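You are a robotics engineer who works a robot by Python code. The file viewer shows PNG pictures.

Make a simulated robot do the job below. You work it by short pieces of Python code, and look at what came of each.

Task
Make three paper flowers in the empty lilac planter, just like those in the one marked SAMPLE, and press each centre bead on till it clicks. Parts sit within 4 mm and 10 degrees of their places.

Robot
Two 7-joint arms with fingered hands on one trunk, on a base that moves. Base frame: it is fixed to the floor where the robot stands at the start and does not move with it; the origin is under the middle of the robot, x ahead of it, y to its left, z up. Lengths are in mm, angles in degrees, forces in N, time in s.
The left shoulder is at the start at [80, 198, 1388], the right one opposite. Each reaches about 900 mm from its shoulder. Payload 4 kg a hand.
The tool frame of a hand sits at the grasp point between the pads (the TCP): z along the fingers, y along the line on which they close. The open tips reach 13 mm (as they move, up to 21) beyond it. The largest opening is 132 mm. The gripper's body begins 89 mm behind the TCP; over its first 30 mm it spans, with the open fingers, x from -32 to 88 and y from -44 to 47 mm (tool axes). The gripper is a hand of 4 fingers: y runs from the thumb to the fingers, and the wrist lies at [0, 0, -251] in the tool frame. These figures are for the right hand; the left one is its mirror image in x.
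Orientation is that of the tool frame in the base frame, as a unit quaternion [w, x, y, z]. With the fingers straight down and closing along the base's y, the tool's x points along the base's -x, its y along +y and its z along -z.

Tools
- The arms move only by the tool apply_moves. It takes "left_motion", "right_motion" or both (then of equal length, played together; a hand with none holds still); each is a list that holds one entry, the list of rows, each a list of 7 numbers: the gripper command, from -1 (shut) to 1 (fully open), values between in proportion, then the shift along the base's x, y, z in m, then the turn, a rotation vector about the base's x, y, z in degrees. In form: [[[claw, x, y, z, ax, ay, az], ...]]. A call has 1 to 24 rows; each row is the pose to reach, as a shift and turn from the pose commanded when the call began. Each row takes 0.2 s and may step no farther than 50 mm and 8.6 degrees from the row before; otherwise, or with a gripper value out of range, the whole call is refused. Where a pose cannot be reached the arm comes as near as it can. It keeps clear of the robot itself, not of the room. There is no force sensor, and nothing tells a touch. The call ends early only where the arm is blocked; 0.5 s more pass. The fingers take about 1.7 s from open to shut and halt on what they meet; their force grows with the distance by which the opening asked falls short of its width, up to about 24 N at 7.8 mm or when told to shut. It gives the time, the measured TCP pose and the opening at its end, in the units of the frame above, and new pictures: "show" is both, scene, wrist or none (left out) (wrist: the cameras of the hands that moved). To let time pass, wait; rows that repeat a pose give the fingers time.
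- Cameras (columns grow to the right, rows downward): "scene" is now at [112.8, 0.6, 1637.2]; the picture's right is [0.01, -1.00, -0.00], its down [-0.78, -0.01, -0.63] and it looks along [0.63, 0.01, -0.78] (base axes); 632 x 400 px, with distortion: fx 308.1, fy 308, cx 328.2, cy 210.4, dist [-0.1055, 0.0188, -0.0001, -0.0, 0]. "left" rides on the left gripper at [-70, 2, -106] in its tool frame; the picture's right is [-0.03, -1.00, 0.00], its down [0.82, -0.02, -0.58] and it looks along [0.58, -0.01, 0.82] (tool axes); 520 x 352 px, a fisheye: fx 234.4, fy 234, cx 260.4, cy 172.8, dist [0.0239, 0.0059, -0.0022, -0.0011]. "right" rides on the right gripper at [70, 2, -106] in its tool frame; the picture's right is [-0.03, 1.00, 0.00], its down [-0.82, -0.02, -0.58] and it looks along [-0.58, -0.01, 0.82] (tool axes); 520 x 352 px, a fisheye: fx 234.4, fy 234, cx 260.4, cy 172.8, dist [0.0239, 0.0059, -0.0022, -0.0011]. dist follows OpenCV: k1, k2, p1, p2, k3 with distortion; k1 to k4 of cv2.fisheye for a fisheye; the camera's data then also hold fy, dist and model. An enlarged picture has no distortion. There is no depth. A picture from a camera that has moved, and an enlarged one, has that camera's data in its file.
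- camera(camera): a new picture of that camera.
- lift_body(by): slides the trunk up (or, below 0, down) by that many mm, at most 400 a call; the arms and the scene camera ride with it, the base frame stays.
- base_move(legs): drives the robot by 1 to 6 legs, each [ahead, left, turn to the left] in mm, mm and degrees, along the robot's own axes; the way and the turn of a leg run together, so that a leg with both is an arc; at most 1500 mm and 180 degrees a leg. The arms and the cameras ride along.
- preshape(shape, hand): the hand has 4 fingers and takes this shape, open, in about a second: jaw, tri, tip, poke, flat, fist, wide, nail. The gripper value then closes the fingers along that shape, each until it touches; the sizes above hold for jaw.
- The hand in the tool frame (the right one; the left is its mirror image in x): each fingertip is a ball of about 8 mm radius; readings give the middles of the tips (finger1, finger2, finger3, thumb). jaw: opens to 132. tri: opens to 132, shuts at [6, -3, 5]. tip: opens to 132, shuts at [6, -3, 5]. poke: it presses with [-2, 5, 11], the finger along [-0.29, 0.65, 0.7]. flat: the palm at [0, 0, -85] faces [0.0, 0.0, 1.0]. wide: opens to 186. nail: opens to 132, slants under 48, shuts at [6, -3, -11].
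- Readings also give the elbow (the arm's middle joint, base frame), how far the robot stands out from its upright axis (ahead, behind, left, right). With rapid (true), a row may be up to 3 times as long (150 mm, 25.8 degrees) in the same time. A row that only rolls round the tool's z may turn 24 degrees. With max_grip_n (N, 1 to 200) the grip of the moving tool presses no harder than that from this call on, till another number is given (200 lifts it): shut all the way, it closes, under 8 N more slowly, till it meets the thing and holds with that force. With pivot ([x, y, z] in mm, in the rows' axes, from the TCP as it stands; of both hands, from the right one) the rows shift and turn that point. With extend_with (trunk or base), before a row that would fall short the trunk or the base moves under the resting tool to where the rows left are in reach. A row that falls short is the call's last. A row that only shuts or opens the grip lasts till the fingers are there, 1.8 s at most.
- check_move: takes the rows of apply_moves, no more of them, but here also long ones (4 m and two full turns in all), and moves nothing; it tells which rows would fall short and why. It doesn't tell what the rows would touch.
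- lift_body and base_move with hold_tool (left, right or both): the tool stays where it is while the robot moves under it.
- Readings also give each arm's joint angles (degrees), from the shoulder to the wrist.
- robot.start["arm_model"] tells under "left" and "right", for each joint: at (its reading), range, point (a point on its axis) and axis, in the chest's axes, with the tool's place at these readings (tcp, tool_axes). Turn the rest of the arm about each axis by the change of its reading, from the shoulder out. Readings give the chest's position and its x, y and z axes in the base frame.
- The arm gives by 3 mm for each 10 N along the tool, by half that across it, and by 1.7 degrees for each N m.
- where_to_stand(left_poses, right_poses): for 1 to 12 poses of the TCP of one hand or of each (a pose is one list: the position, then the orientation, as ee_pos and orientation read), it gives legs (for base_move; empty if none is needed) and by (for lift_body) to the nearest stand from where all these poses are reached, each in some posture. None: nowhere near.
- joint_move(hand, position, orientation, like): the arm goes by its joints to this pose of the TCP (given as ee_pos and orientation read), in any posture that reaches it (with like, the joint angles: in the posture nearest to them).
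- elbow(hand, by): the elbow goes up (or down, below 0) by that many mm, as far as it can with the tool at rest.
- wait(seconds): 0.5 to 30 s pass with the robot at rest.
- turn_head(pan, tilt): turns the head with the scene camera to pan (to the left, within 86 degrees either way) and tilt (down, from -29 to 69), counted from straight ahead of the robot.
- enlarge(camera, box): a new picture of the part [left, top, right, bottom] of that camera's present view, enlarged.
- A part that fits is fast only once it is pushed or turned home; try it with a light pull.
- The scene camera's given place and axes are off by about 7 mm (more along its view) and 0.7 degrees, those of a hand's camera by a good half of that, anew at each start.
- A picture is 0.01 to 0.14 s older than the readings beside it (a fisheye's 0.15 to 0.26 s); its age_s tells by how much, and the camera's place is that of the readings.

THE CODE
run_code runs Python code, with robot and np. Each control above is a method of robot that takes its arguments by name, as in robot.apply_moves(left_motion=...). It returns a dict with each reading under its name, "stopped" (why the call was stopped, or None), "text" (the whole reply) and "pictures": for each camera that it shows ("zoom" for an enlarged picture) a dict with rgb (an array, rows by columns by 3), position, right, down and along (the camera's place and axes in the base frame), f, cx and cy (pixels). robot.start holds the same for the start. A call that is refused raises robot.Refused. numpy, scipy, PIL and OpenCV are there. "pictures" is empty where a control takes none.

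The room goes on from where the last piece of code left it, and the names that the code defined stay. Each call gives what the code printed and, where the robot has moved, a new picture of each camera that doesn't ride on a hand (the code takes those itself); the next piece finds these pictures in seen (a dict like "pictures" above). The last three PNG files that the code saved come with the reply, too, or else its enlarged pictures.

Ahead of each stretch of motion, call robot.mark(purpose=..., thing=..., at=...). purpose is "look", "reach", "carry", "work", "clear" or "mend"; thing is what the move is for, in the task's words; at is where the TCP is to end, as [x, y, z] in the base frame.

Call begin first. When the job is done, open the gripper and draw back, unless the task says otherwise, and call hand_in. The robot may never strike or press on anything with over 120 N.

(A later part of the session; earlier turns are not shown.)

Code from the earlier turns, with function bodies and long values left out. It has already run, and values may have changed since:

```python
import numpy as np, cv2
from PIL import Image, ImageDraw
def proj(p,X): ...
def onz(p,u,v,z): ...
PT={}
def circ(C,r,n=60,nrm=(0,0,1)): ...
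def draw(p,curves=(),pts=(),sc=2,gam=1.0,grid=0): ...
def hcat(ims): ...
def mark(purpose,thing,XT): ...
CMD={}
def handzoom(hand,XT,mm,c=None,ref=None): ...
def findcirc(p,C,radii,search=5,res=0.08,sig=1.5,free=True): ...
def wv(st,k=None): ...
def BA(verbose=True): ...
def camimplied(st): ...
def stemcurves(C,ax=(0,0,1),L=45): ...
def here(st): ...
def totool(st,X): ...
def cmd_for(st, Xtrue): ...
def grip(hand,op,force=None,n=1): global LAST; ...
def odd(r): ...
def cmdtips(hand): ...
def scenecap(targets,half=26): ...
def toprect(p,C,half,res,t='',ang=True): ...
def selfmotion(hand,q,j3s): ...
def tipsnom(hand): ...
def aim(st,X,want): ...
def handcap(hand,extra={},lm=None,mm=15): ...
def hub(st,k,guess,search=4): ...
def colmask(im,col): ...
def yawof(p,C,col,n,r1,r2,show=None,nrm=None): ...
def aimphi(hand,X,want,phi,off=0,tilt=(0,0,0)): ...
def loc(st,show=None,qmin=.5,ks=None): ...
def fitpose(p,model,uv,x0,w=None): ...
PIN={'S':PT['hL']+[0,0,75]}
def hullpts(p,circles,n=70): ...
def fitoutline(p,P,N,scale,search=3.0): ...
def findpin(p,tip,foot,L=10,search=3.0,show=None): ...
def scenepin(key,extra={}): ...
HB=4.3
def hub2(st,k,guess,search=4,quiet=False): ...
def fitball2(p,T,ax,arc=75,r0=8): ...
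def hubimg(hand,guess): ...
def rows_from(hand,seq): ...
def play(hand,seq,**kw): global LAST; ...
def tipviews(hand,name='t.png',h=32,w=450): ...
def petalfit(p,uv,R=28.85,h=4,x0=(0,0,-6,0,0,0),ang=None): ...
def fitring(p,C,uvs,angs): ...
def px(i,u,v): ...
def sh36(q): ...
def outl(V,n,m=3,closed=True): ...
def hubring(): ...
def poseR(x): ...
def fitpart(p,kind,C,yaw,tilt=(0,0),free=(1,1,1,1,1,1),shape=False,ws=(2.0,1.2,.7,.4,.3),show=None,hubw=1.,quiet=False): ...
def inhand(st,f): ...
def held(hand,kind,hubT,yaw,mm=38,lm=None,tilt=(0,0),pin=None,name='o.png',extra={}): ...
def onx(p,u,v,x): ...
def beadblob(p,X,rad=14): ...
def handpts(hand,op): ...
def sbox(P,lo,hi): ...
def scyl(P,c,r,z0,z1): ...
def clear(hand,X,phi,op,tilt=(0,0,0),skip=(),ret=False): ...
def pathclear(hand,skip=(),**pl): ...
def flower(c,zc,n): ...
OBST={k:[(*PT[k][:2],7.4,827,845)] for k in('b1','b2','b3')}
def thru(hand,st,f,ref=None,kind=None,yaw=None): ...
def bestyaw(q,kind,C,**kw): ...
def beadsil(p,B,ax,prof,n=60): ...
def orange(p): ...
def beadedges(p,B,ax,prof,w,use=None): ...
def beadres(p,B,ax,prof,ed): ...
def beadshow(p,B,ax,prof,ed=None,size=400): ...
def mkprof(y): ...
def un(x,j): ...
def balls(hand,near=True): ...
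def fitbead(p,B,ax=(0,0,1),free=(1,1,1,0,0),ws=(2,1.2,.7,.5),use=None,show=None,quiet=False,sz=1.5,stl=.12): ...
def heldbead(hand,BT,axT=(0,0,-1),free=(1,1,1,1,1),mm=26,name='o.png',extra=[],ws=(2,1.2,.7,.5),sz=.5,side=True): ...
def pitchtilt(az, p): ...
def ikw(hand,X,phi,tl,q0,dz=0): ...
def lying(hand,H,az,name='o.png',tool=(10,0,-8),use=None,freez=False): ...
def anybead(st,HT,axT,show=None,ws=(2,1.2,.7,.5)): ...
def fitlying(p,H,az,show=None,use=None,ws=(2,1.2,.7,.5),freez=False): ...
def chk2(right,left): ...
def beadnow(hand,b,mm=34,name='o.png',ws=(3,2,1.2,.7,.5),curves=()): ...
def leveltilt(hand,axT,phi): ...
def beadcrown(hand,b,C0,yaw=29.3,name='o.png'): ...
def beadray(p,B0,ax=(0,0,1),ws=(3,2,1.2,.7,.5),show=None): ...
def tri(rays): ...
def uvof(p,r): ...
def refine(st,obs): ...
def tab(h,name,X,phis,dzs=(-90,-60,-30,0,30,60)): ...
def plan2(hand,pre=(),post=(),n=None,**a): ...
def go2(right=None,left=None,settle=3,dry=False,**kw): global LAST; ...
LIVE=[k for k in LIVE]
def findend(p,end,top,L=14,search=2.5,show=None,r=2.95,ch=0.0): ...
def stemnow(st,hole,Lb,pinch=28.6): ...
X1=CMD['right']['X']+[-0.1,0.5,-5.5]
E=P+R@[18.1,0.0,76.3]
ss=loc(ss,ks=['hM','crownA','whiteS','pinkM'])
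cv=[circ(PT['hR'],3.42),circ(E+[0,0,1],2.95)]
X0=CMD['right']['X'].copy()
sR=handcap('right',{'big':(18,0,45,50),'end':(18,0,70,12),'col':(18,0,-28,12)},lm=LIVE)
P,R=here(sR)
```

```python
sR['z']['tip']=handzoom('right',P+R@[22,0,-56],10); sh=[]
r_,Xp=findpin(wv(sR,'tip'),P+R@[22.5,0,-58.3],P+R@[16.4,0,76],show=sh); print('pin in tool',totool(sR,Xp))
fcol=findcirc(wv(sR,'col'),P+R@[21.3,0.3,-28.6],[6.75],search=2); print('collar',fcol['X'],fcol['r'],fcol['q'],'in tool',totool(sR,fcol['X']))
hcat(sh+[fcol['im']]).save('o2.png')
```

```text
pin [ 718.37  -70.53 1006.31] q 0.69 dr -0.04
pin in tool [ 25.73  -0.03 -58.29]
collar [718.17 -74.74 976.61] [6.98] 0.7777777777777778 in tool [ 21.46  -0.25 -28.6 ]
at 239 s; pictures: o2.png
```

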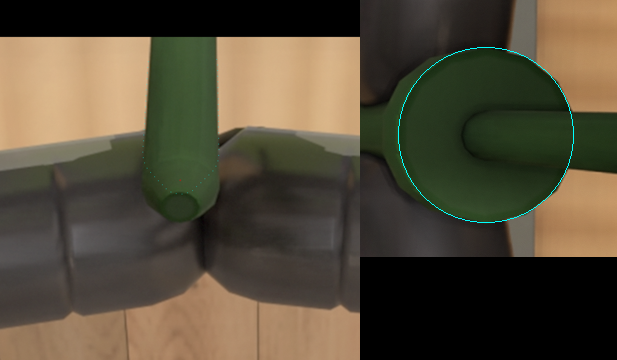

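```python
X0=CMD['right']['X'].copy()
seq=[X0+d for d in([0,-1.3,-3],[0,-3.0,-8],[.1,-4.0,-14],[.1,-4.3,-20],[.1,-4.3,-24],[.1,-4.3,-25.5],[.1,-4.3,-25.5])]
mark('work','medium stem',seq[-1]); play('right',[(x,90,0) for x in seq])
sR=handcap('right',{'big':(18,0,10,50),'end':(18,0,46,12),'col':(21,0,-28,12)},lm=LIVE); P,R=here(sR)
fcol=findcirc(wv(sR,'col'),np.r_[(P+R@[21.3,0.,-28.6])[:2],952],[6.9],search=2); print('collar',fcol['X'],fcol['r'],fcol['q'],'in tool',totool(sR,fcol['X']))
hcat([draw(wv(sR,'end'),[circ(PT['hR'],3.42)],sc=2,gam=.55).resize((800,800)),draw(wv(sR,'col'),[circ(np.r_[PT['hR'][:2],952],6.9)],sc=2,gam=.55).resize((800,800))]).save('o2.png')
```

```text
right t 240.4 cmd [718.3  -99.17 922.34] phi 90 read-cmd [-0.13 -2.03  0.46] fk-cmd [-0.58 -1.76  0.92] rot [ 0.18 -0.14  0.2 ] gap 1.2 chest z 1366.7 stopped None
   q [6.6, -7.9, 43.3, 78.5, 118.3, 150.1, 112.5] tips [[17.9, 8.1, -12.0], [-18.1, 6.3, -11.8], [-18.0, -6.3, -10.9], [18.0, -8.4, -10.6]]
loc right ['hR', 'whiteS', 'crownB'] dropped [] d [ 0.25  0.19 -0.27  0.05 -0.   -0.  ] maxres 0.03 true-cmd [ 0.12 -1.84  0.2 ]
collar [717.95 -80.33 952.  ] [6.86] 0.7361111111111112 in tool [ 20.77  -0.38 -29.41]
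at 240 s; pictures: scene, o2.png
```

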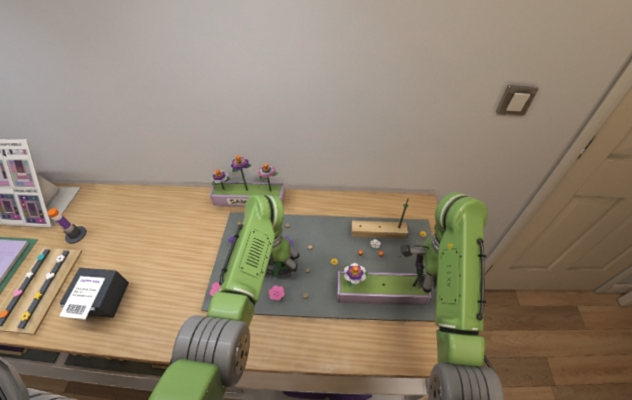

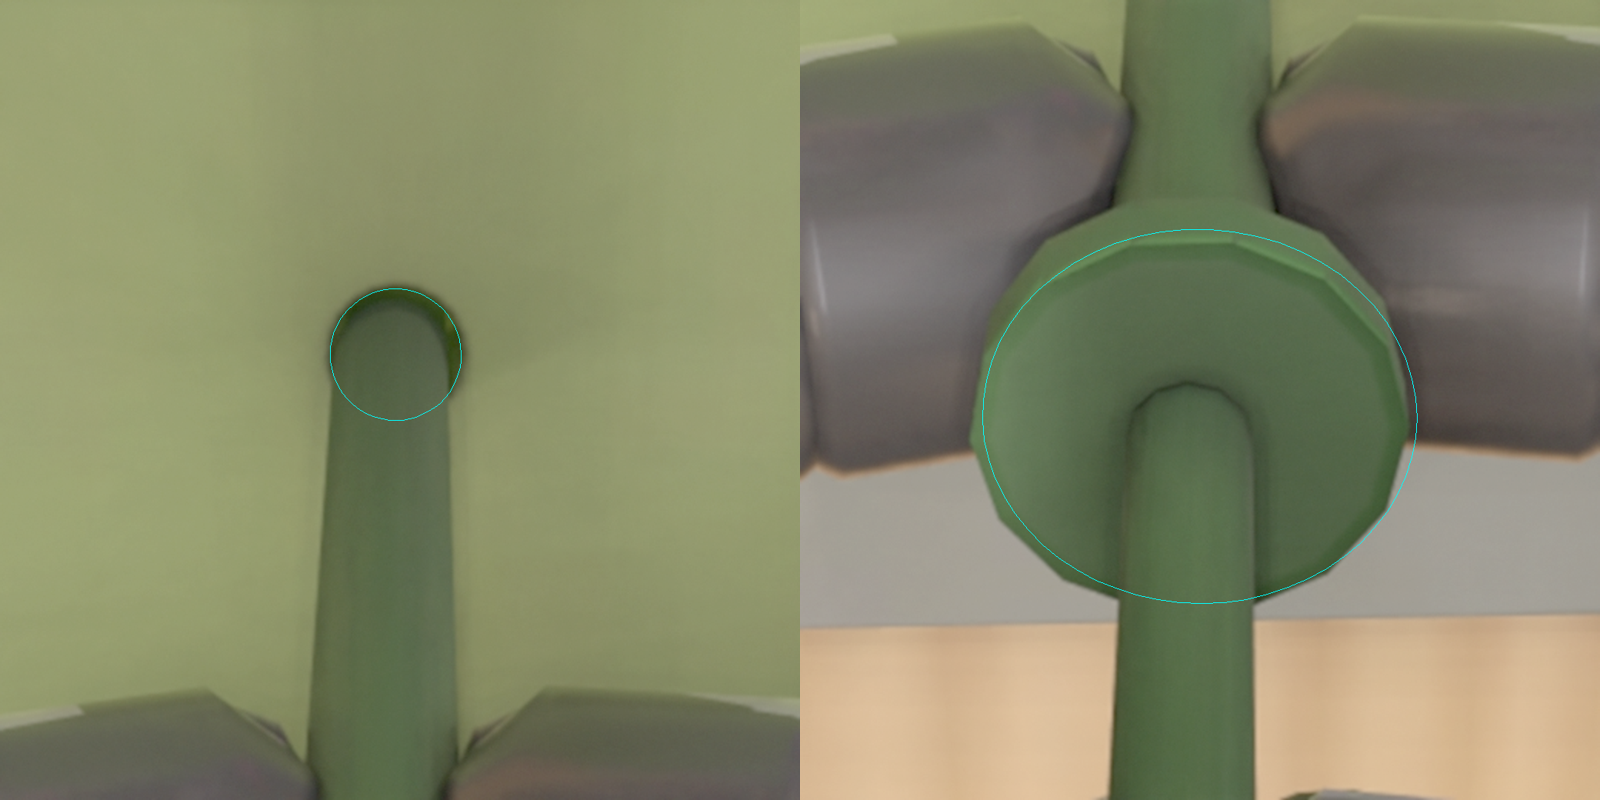

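```python
X0=CMD['right']['X'].copy(); XP=np.array([690,-410,945.])
mark('clear','medium stem',XP)
play('right',[(X0+[0,0,1.2],90,0),(X0+[0,0,1.2],90,24)])
OBST['flM']=flower((718.3,-80),952,0); OBST.pop('leafB',None); OBST['peg9']=[(779,283.1,6.5,827,835.5),(779,283.1,2,827,840.6)]
LIVE=[k for k in LIVE if k not in('leafB','hR')]
PIN['M']=np.array([718.3,-80.0,981.7])
XL0=CMD['left']['X'].copy(); hubT=np.array([1.07,-9.37,-5.31])
XLv=aimphi('left',PIN['M']+[0,0,4+HB],hubT,1.0,np.array([-1.4,0.5,1.6])); print(XLv)
plL=dict(pre=[(XL0+[0,0,d],11) for d in(3,9)],wps=[XL0+[0,0,45],np.array([765,200,985.]),np.array([735,60,1002.]),XLv+[0,0,14],XLv],phi=1.0,step=32,rad=40)
X0=CMD['right']['X'].copy()
plR=dict(pre=[(X0+[0,-8,0],24),(X0+[0,-28,0],24)],wps=[X0+[-3,-90,5],XP],phi=135,step=48,turn=(.1,1))
n=len(plan2('left',**plL)[0]); m=len(plan2('right',**plR)[0]); print(n,m); plR['post']=[(XP,24)]*(n-m)
pathclear('left',wps=plL['wps'],phi=1.0,step=32,rad=40); go2(right=plR,left=plL,dry=True)
```

```text
right t 242.0 cmd [718.3  -99.17 923.54] phi 90 read-cmd [-0.17 -2.25 -0.64] fk-cmd [-1.34 -1.86 -0.92] rot [ 0.25 -0.05  0.2 ] gap 22.6 chest z 1366.7 stopped None
   q [6.6, -8.0, 43.4, 78.4, 118.1, 150.3, 112.4] tips [[18.0, 20.4, -11.6], [-18.3, 19.8, -11.5], [-17.8, -19.7, -11.0], [18.8, -20.0, -11.6]]
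[720.61 -71.11 983.09]
18 10
17 rows; [(11.9, 'peg9', 'finger', [780.0, 292.0, 840.0]), (12.4, 'flM', 'finger', [721.0, -71.0, 983.0]), (23.9, 'purpL', 'finger', [780.0, 292.0, 840.0]), (29.0, 'leafA', 'finger', [780.0, 292.0, 840.0])]
18 rows every row is in reach
left
at 242 s; pictures: scene
```

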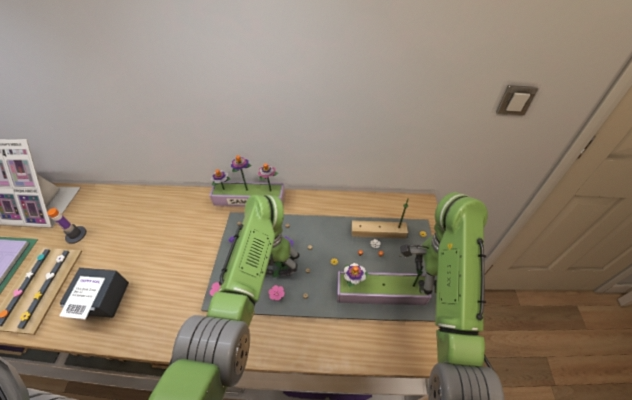

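```python
mark('carry','leaves of the medium flower (right hand draws back)',XLv)
go2(right=plR,left=plL,settle=4)
def hover(hand,kind,hubT,yaw,pin,mm,tilt=(0,0),refs=None):
    st=handcap(hand,{'big':(*hubT,mm),'hub':(*(np.array(hubT)+[0,0,6]),13)},lm=LIVE); P,R=here(st); sh=[]
    f=fitpart(wv(st,'big'),kind,P+R@hubT,yaw,tilt=tilt,show=sh); f['hubT']=inhand(st,f); f['bot']=f['C']-f['R'][:,2]*HB
    print('  pin - hub bottom',(pin-f['bot']).round(2))
    cv=[circ(pin,0.9),circ(pin-[0,0,2],1.95),circ(f['bot'],2.62,nrm=f['R'][:,2])]
    hcat(sh+[draw(wv(st,'hub'),cv,sc=2,gam=.6).resize((640,640),Image.LANCZOS)]+[draw(wv(st,'big'),[circ(np.r_[pin[:2],pin[2]-29.7],6.9)],sc=2,gam=.7).resize((640,640),Image.LANCZOS)]).save('o2.png'); return st,f
sL,fL=hover('left','F',hubT,29.5,PIN['M'],46,tilt=(-3,-1))
```

```text
right t 247.0 cmd [ 690. -410.  945.] phi 135 read-cmd [ 1.86 -3.12 -0.5 ] fk-cmd [ 0.69 -2.38  0.6 ] rot [ 0.06  0.22 -0.29] gap 23.0 chest z 1367.3 stopped None
   q [44.3, 14.7, 42.8, 49.3, 129.0, 135.8, 41.1] tips [[18.0, 20.4, -11.6], [-18.3, 19.8, -11.5], [-18.3, -20.0, -11.7], [18.8, -20.0, -11.6]]
left t 247.0 cmd [720.61 -71.11 983.09] phi 1.0 read-cmd [-1.02  0.33  1.21] fk-cmd [-1.17  0.63  3.  ] rot [ 0.    0.   -0.21] gap 13.8 chest z 1367.3 stopped None
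   q [-45.7, 33.0, 40.2, 28.4, 135.1, 126.8, -89.6] tips [[-17.4, 14.1, -10.7], [18.6, 12.9, -9.7], [18.7, -14.1, -11.5], [-18.4, -15.0, -11.1]]
loc left ['hM', 'crownA'] dropped [] d [ 0.48 -1.05  0.24 -0.03 -0.03 -0.12] maxres 0.02 true-cmd [-0.54 -0.72  1.45]
F hub [719.1  -81.17 989.48] tilt [-3.5 -1.1] yaw 29.2 q 0.75
  in tool [ 1.09 -9.33 -4.93] tilt 3.6 [ 0.02  0.06 -1.  ]
  pin - hub bottom [-0.88  1.43 -3.49]
at 247 s; pictures: scene, o2.png
```

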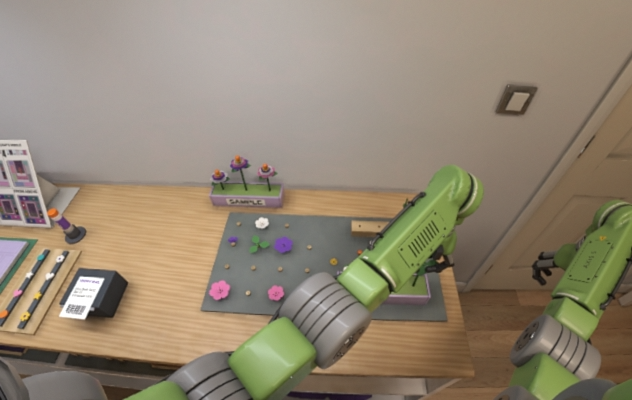

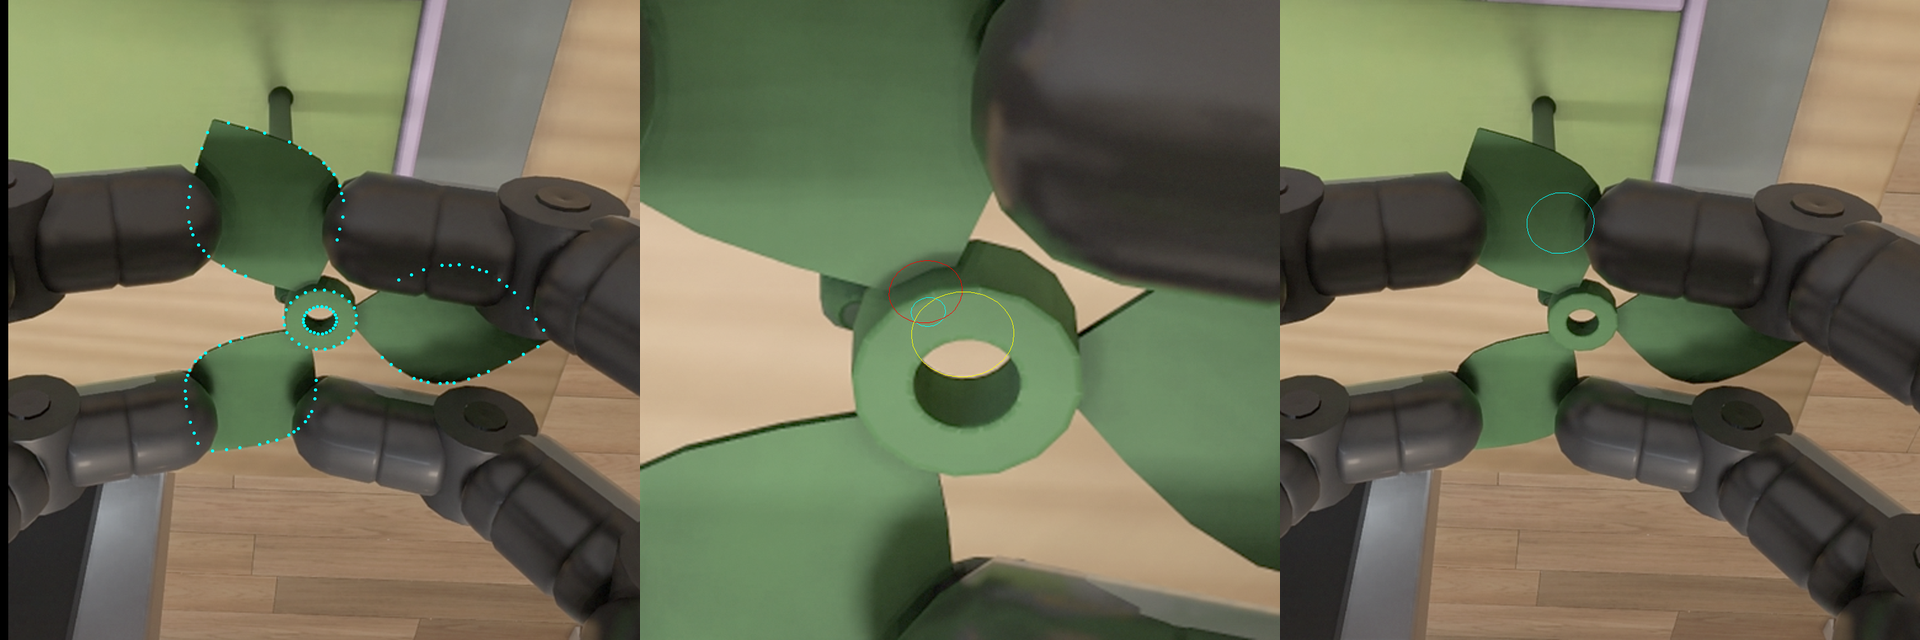

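```python
q=wv(sL,'hub'); H_,W_=q['rgb'].shape[:2]
Xp=onz(q,213*W_/640,314*H_/640,981.7); print(Xp)
sL['z']['tip']=handzoom('left',Xp,7); sL['z']['foot']=handzoom('left',PT['hR']+[0,0,12],16); sh=[]
r_,Xp2=findpin(wv(sL,'tip'),Xp,PT['hR'],L=5,search=.8,show=sh)
ax=(Xp2-PT['hR']-[0,.5,0]); ax/=np.linalg.norm(ax)
hcat([sh[0].resize((700,700)),draw(wv(sL,'foot'),[circ(PT['hR'],3.42),circ(PT['hR']+[0,.5,0]+ax*22,2.95)],sc=2,gam=.6).resize((700,700))]).save('o2.png'); print('pin-hub bottom',Xp2-fL['bot'])
```

```text
[717.99 -76.05 981.7 ]
pin [717.73 -76.25 981.7 ] q 0.68 dr 0.03
pin-hub bottom [-1.45  5.18 -3.49]
at 247 s; pictures: o2.png
```

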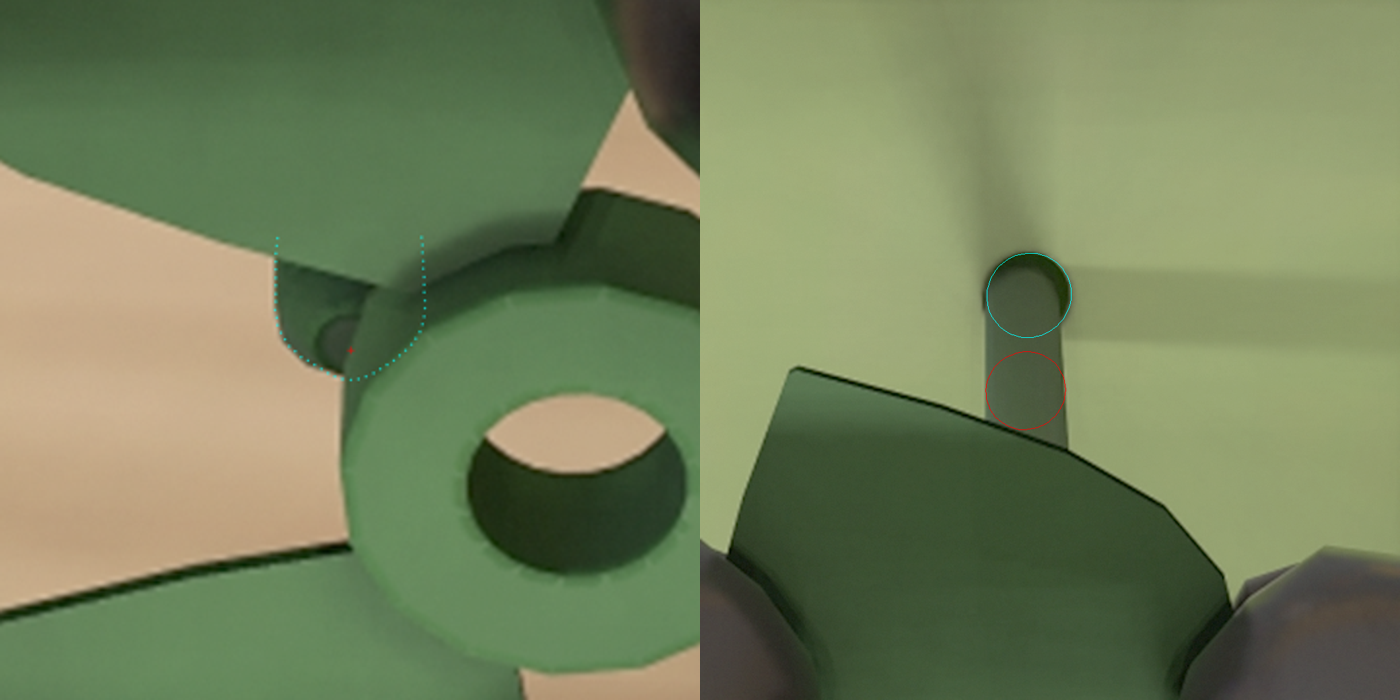

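```python
PIN['M']=np.array([717.9,-76.15,981.7])
X1=CMD['left']['X']+[-0.8,4.7,-1.8]; mark('carry','leaves of the medium flower',X1-[0,0,28])
go2(left=dict(wps=[X1],step=3),settle=2)
sL,fL=hover('left','F',fL['hubT'],29.5,PIN['M'],46,tilt=(-3,-1))
```

```text
left t 247.9 cmd [719.81 -66.41 981.29] phi 1.0 read-cmd [-0.52  2.    1.81] fk-cmd [-1.74  1.71  2.84] rot [ 0.    0.   -0.21] gap 13.8 chest z 1367.3 stopped None
   q [-45.4, 31.1, 41.7, 29.2, 134.7, 127.4, -90.3] tips [[-17.4, 14.1, -10.7], [18.6, 12.9, -9.7], [18.7, -14.1, -11.5], [-18.4, -15.0, -11.1]]
loc left ['hM', 'crownA'] dropped [] d [-0.31 -1.06 -0.23 -0.1   0.01 -0.14] maxres 0.03 true-cmd [-0.82  0.95  1.58]
F hub [717.96 -74.86 987.71] tilt [-3.8 -0.9] yaw 29.3 q 0.74
  in tool [ 1.14 -9.39 -4.82] tilt 3.8 [ 0.02  0.06 -1.  ]
  pin - hub bottom [-0.13 -1.01 -1.72]
at 248 s; pictures: scene, o2.png
```

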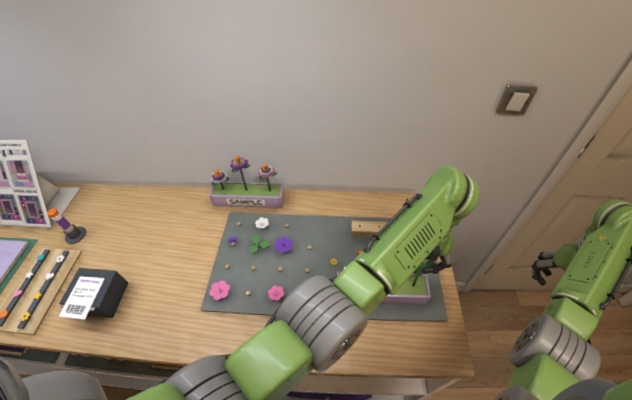

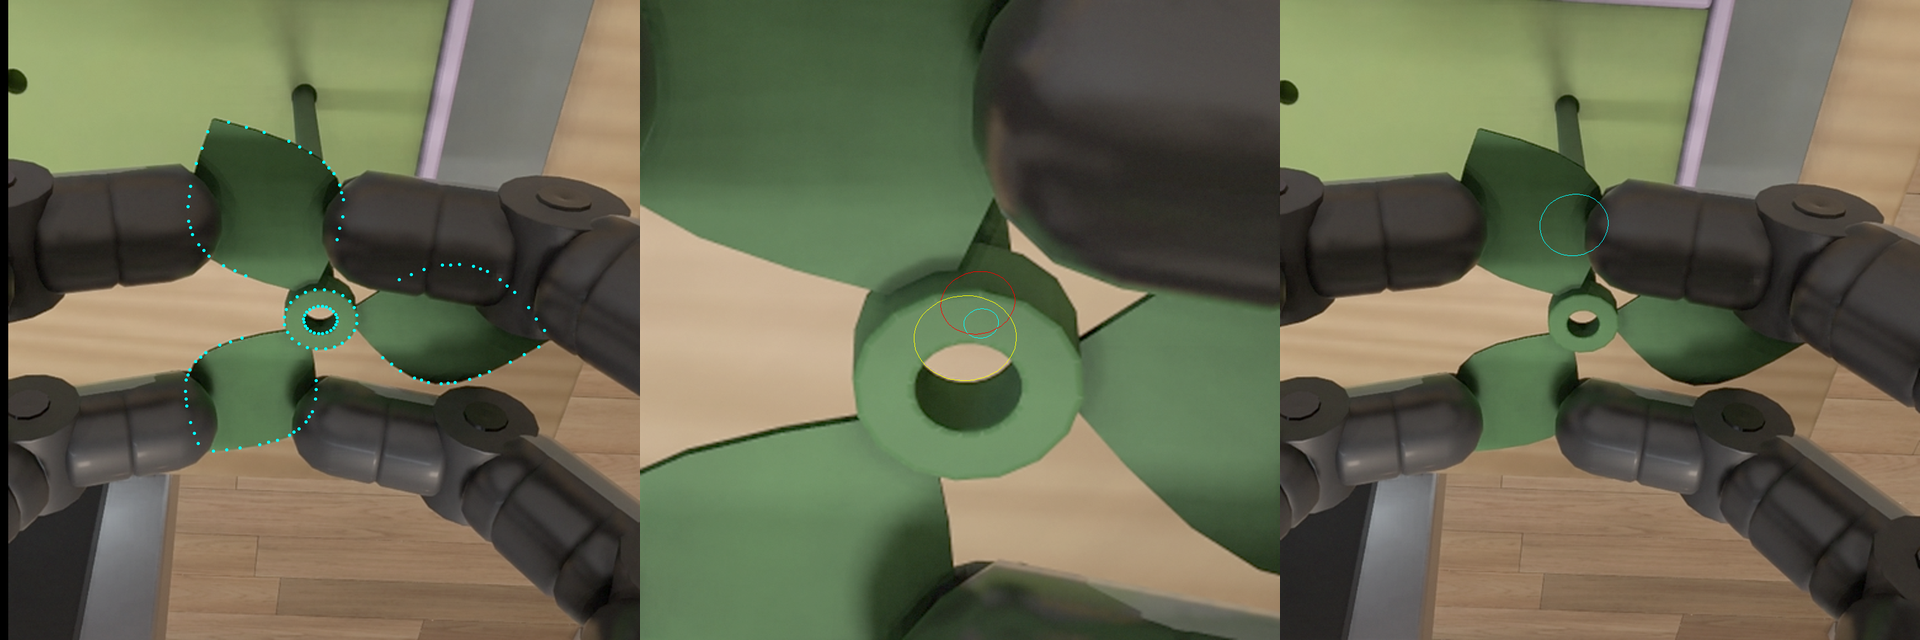

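```python
X0=CMD['left']['X'].copy()
play('left',[(X0+d,1.0,11) for d in([0.1,-1.0,-.5],[0.1,-1.0,-2.7],[0.1,-1.0,-5])])
sL,fL=hover('left','F',fL['hubT'],29.5,PIN['M'],46,tilt=(-3,-1))
```

```text
left t 248.8 cmd [719.91 -67.41 976.29] phi 1.0 read-cmd [-1.45  1.93  0.81] fk-cmd [-2.56  2.03  2.63] rot [ 0.    0.   -0.21] gap 13.8 chest z 1367.3 stopped None
   q [-45.5, 31.2, 40.9, 29.3, 135.2, 126.6, -89.7] tips [[-17.4, 14.1, -10.7], [18.6, 12.9, -9.7], [18.7, -14.1, -11.5], [-18.4, -15.0, -11.1]]
loc left ['hM', 'crownA'] dropped [] d [ 0.58 -0.51  2.78  0.04 -0.06 -0.12] maxres 0.03 true-cmd [-0.86  1.42  3.59]
F hub [718.   -75.39 984.71] tilt [-3.6 -1.1] yaw 29.2 q 0.72
  in tool [ 1.15 -9.38 -4.84] tilt 3.8 [ 0.02  0.06 -1.  ]
  pin - hub bottom [-0.18 -0.49  1.28]
at 249 s; pictures: scene, o2.png
```

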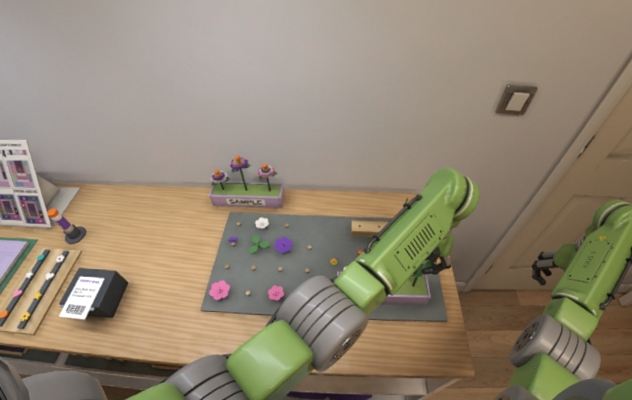

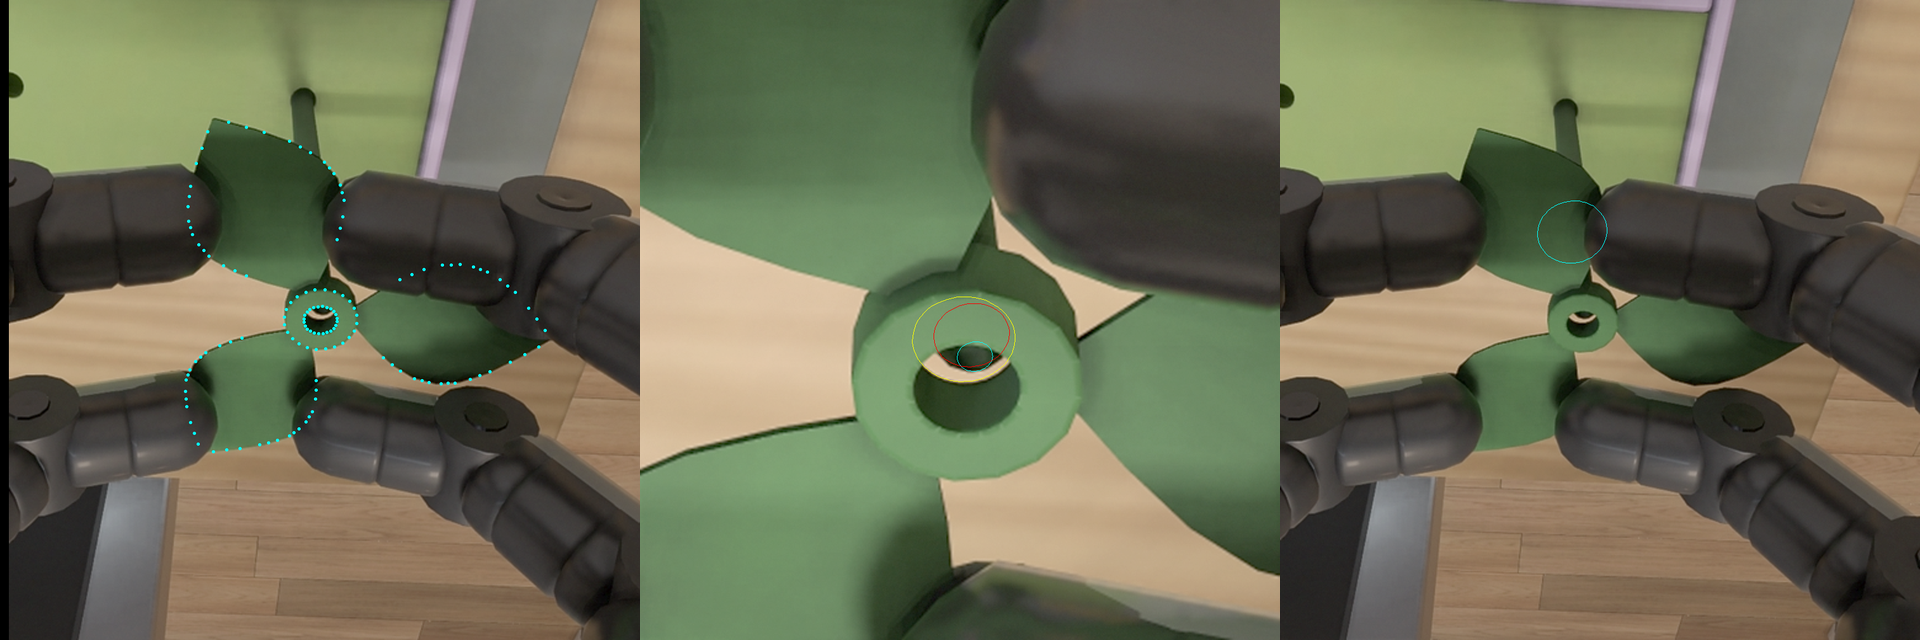

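```python
X0=CMD['left']['X'].copy()
seq=[(X0+d,1.0,11) for d in([0,-.5,-4],[.1,-2,-10],[.2,-3.5,-17],[.3,-4.2,-22.5],[.3,-4.2,-25.3],[.3,-4.2,-25.3])]
mark('carry','leaves of the medium flower',seq[-1][0]); play('left',seq)
sL,fL=hover('left','F',fL['hubT'],29.5,np.array([718.3,-80,981.7]),46,tilt=(-3,-1))
```

```text
left t 250.2 cmd [720.21 -71.61 950.99] phi 1.0 read-cmd [-1.76  1.54  2.01] fk-cmd [-2.27  1.31  2.94] rot [ 0.    0.   -0.21] gap 13.8 chest z 1367.3 stopped None
   q [-45.8, 33.0, 35.5, 29.7, 138.3, 121.5, -86.4] tips [[-17.4, 14.1, -10.7], [18.6, 12.9, -9.7], [18.7, -14.1, -11.5], [-18.4, -15.0, -11.1]]
loc left ['hM', 'crownA'] dropped [] d [ 0.64 -0.5   0.57 -0.01 -0.03 -0.13] maxres 0.02 true-cmd [-1.12  1.04  2.58]
F hub [718.17 -79.93 958.59] tilt [-3.5 -1.2] yaw 29.3 q 0.71
  in tool [ 1.03 -9.34 -5.02] tilt 3.7 [ 0.02  0.06 -1.  ]
  pin - hub bottom [ 0.04  0.19 27.4 ]
at 250 s; pictures: scene, o2.png
```

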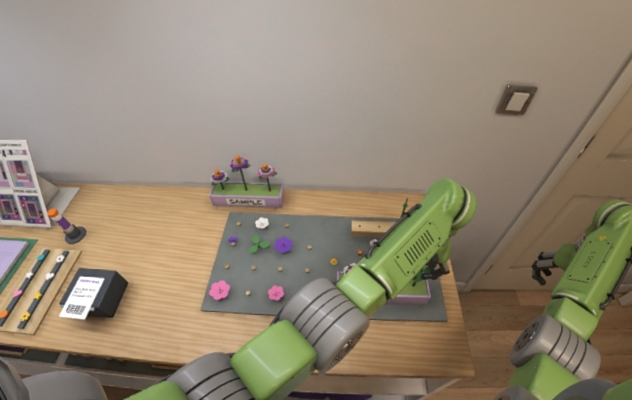

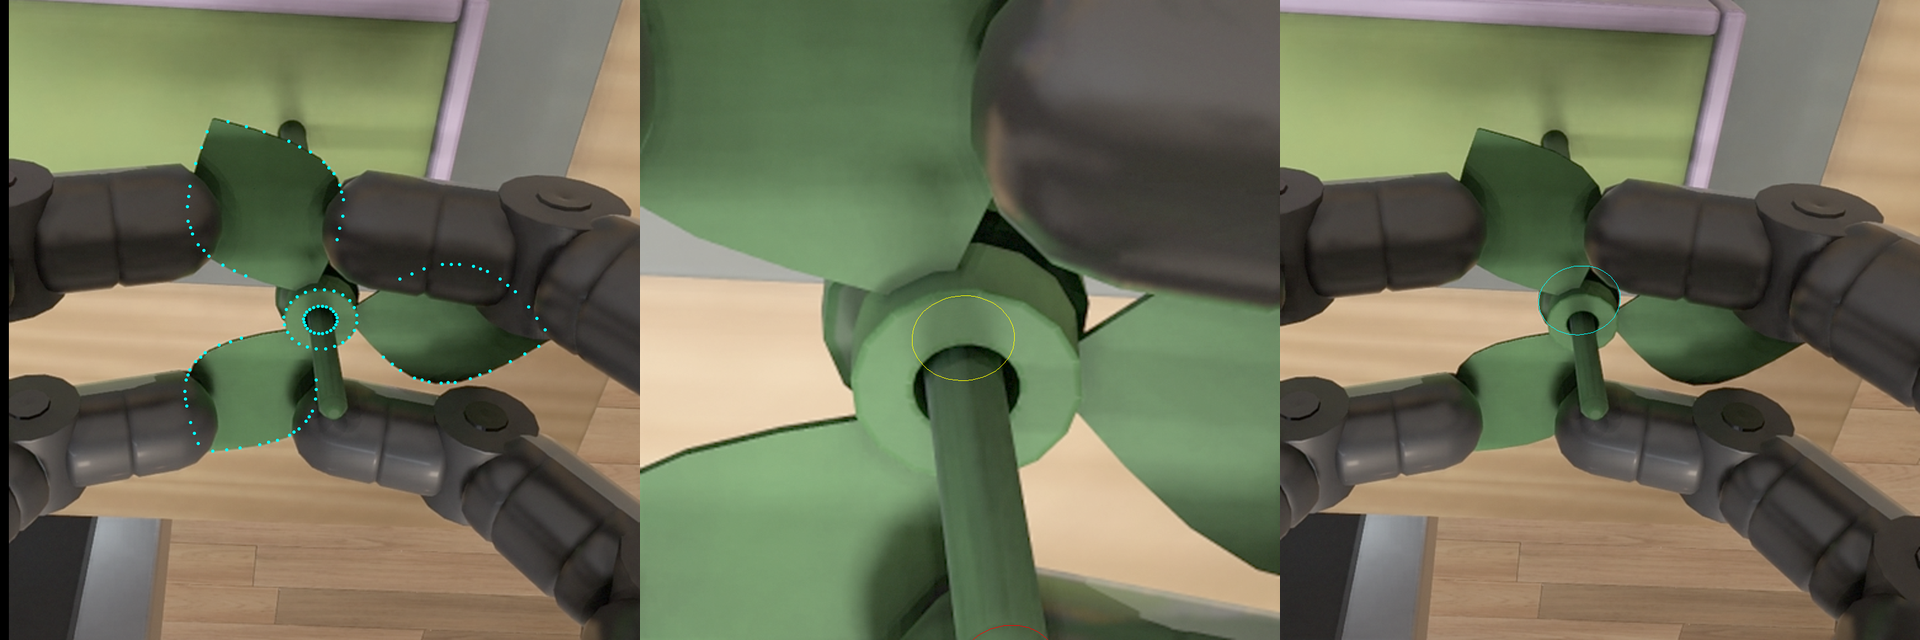

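```python
OFFL=np.array([-1.2,0.7,1.9])
OBST['flM']=flower((718.3,-80),952,1)
X0=CMD['left']['X'].copy()
XG=aimphi('left',PT['pinkL'],(0,0,-1.2),24.5,OFFL); clear('left',XG,24.5,42,skip=['pinkL'])
mark('clear','leaves of the medium flower',X0+[0,0,45])
play('left',[(X0+[0,0,-.8],1.0,11),(X0+[0,0,-.8],1.0,27)],max_grip_n=4)
X0=CMD['left']['X'].copy()
plL=dict(pre=[(X0+[0,0,8],27),(X0+[0,0,24],27)],wps=[X0+[0,0,56],np.array([712,160,1000.]),XG+[0,-30,70],XG+[0,0,35],XG+[0,0,6]],post=[(XG+[0,0,1.5],42),(XG,42)],phi=24.5,op=42,step=48,rad=30,turn=(.1,.8),opspan=(.2,.6))
pathclear('left',skip=['pinkL'],**{k:v for k,v in plL.items() if k not in('pre','post')}); go2(left=plL,dry=True)
```

```text
[(20.5, 'peg3', 'finger'), (38.2, 'peg5', 'finger'), (46.2, 'peg4', 'finger'), (71.4, 'pinkM', 'finger')]
left t 251.4 cmd [720.21 -71.61 950.19] phi 1.0 read-cmd [-0.87 -0.08  1.41] fk-cmd [-1.51  1.8   2.55] rot [ 0.    0.   -0.21] gap 27.6 chest z 1367.3 stopped None
   q [-45.7, 33.1, 35.3, 29.6, 138.5, 121.2, -86.2] tips [[-17.6, 22.4, -11.2], [18.1, 22.9, -10.9], [17.6, -22.0, -11.3], [-18.0, -20.9, -10.4]]
15 rows; [(3.4, 'flM', 'finger', [720.0, -72.0, 956.0]), (25.5, 'peg3', 'finger', [704.0, 439.0, 843.0]), (41.6, 'peg5', 'finger', [704.0, 439.0, 843.0]), (44.3, 'flS', 'finger', [714.0, 107.0, 1001.0])]
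19 rows every row is in reach
left
at 251 s; pictures: scene
```

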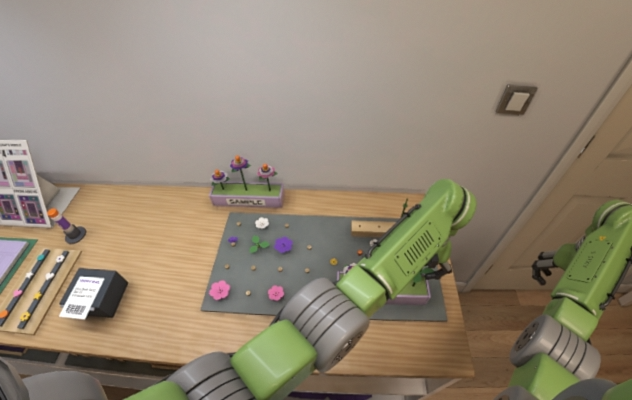

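```python
st=handcap('left',{'big':(1,-9,-5,46),'tip':(1,-9,-28,10)},lm=LIVE); f=fitpart(wv(st,'big'),'F',[718.3,-80,956.5],29.5); sh=[]
r_,Xp=findpin(wv(st,'tip'),[718.3,-80,981.7],PT['hR'],show=sh,search=5)
assert abs(f['C'][2]-956.5)<1.5 and np.abs(f['x'][3:5]).max()<4
mark('reach','pink large petal',XG); go2(left=plL,settle=3)
def atgrip(hand,kind,key,yaw,want,mm,tilt=(0,0),C=None):
    st=handcap(hand,{'big':(*want,mm)},lm=[k for k in LIVE if k!=key]); sh=[]
    f=fitpart(wv(st,'big'),kind,PT[key] if C is None else C,yaw,tilt=tilt,show=sh); f['hubT']=inhand(st,f)
    hcat([draw(wv(st,'big'),sc=2,gam=.7).resize((900,900),Image.LANCZOS)]+sh).save('o2.png'); return st,f
sL,fL=atgrip('left','L','pinkL',54.5,(0,0,-1.2),42)
def scenepin(key,tip,foot,name='o.png',search=6):
    ks=[k for k in ['hM','crownA','crownB','whiteS','pinkM','leafA','purpL'] if k in LIVE]
    ss=scenecap({'p':np.array(tip)-[0,0,12],**{k:PT[k] for k in ks}},22); ss=loc(ss,ks=ks); sh=[]
    r_,Xp=findpin(wv(ss,'p'),tip,foot,show=sh,search=search); hcat([draw(wv(ss,'p'),sc=2,gam=.7)]+sh).save(name); return Xp,ss
Xp,ss=scenepin('M',[718.3,-80,981.7],PT['hR'])
```

```text
loc left ['hM', 'crownA'] dropped [] d [ 0.35  0.37  0.24 -0.03 -0.01 -0.12] maxres 0.02 true-cmd [-0.53  0.29  1.65]
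F hub [717.91 -78.   956.49] tilt [-0.8  0.1] yaw 29.8 q 0.8
pin [718.7  -78.13 981.7 ] q 0.89 dr -0.02
left t 256.5 cmd [703.89 438.87 836.69] phi 24.5 read-cmd [-1.83  1.37  2.81] fk-cmd [-2.34  1.78  4.12] rot [ 0.25 -0.03 -0.05] gap 40.0 chest z 1367.7 stopped None
   q [14.6, -16.0, 59.7, 49.8, 142.2, 114.2, -119.0] tips [[-18.2, 28.7, -11.2], [17.9, 28.8, -10.3], [17.7, -28.9, -11.3], [-18.2, -29.1, -11.3]]
loc: no landmarks
L hub [701.41 439.97 839.37] tilt [ 0.1 -0. ] yaw 54.5 q 0.99
  in tool [0.7  0.03 0.13] tilt 0.1 [-0.  0. -1.]
loc scene ['hM', 'crownA', 'crownB', 'whiteS', 'pinkM', 'leafA', 'purpL'] dropped [] d [ 0.19  0.1  -0.05 -0.   -0.01  0.01] maxres 0.05
pin [717.72 -79.   981.7 ] q 0.96 dr 0.01
at 257 s; pictures: scene, o2.png, o.png
```

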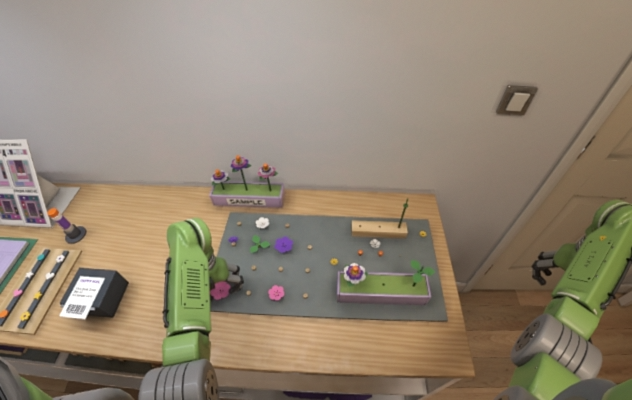

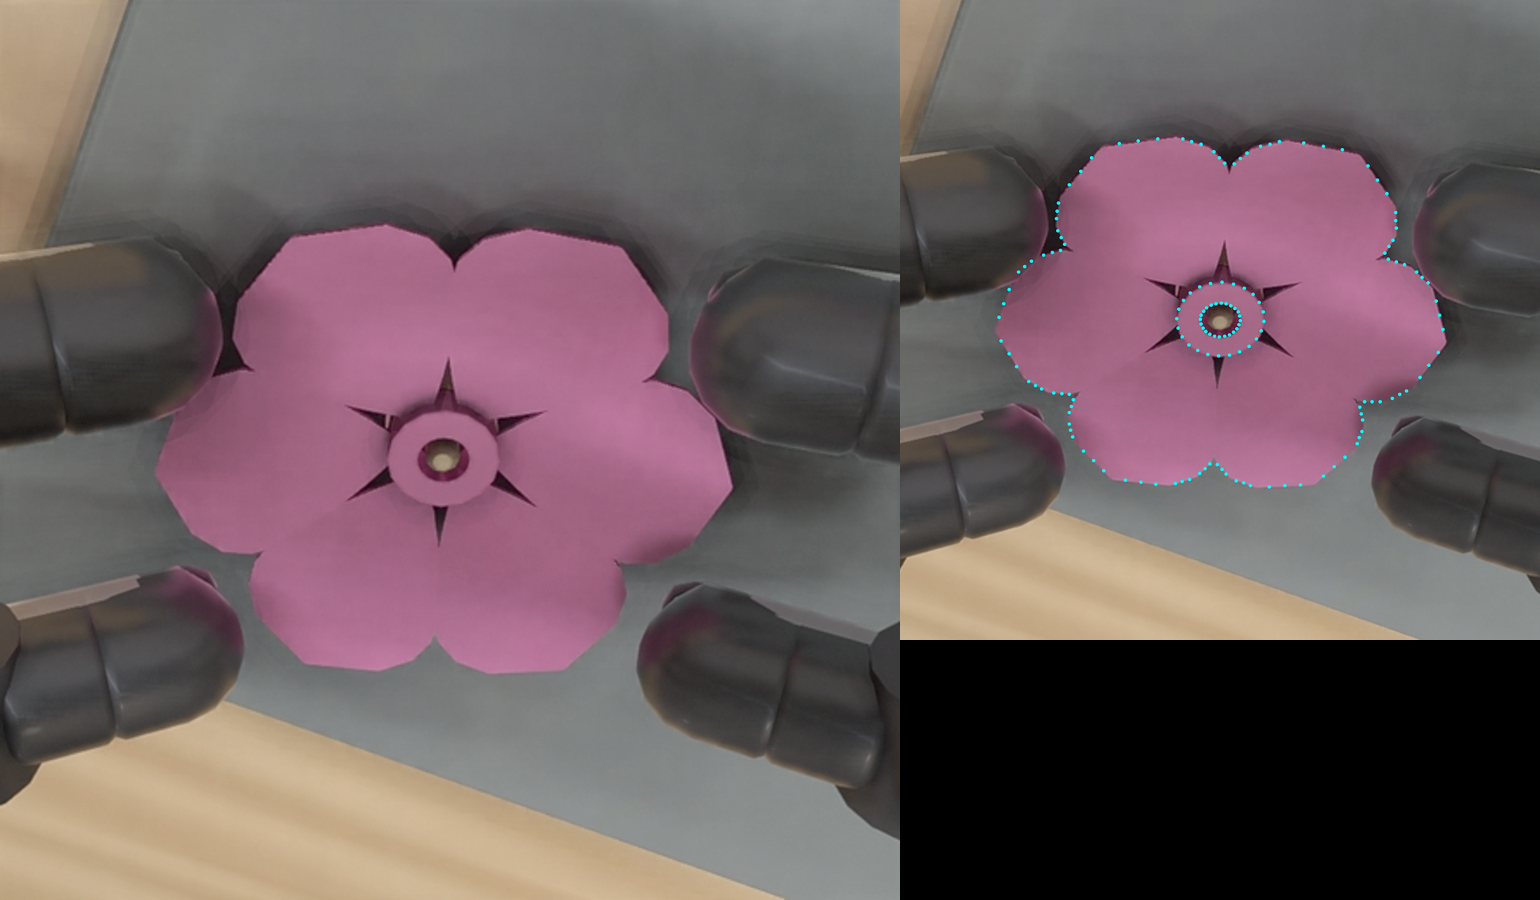

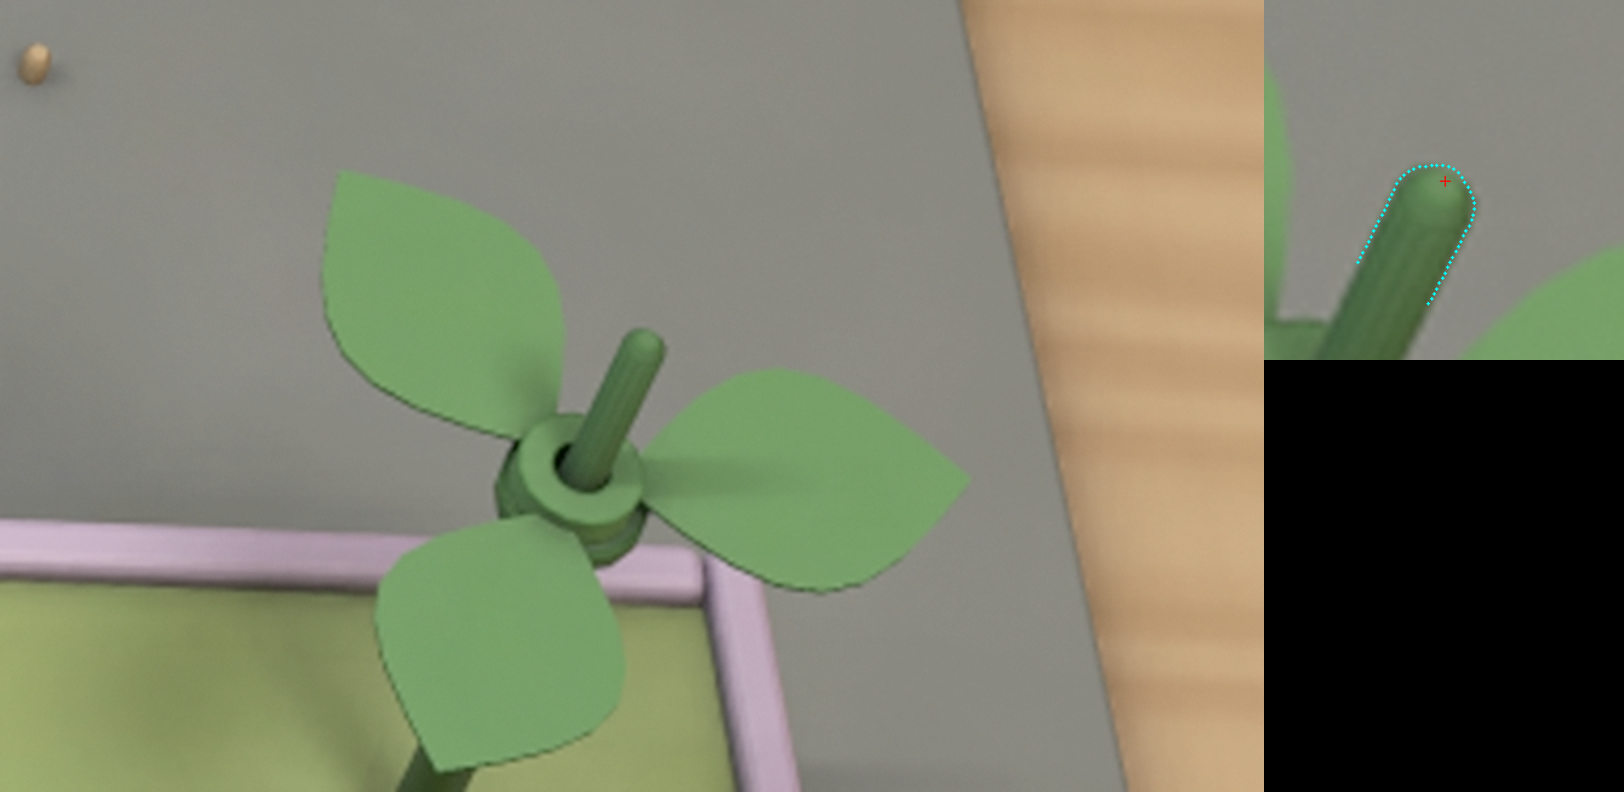

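```python
PIN['M']=Xp.copy()
X1=CMD['left']['X']+[-.2,0,-1.4]
play('left',[(X1,24.5,38),(X1,24.5,38),(X1,24.5,24)],max_grip_n=3)
sL,fL=atgrip('left','L','pinkL',54.5,(0,0,-1.2),42)
```

```text
left t 257.9 cmd [703.69 438.87 835.29] phi 24.5 read-cmd [-2.12  1.64  2.31] fk-cmd [-1.97  1.46  3.35] rot [ 0.25 -0.03 -0.05] gap 32.2 chest z 1366.8 stopped None
   q [14.7, -15.8, 59.4, 49.7, 142.4, 114.0, -118.9] tips [[-17.9, 23.4, -10.5], [18.1, 23.0, -11.2], [18.0, -22.7, -10.9], [-17.2, -25.0, -10.6]]
loc: no landmarks
L hub [701.11 440.   838.71] tilt [ 0.1 -0.2] yaw 52.8 q 0.81
  in tool [ 0.62 -0.28 -1.11] tilt 0.2 [ 0.  0. -1.]
at 258 s; pictures: scene, o2.png
```

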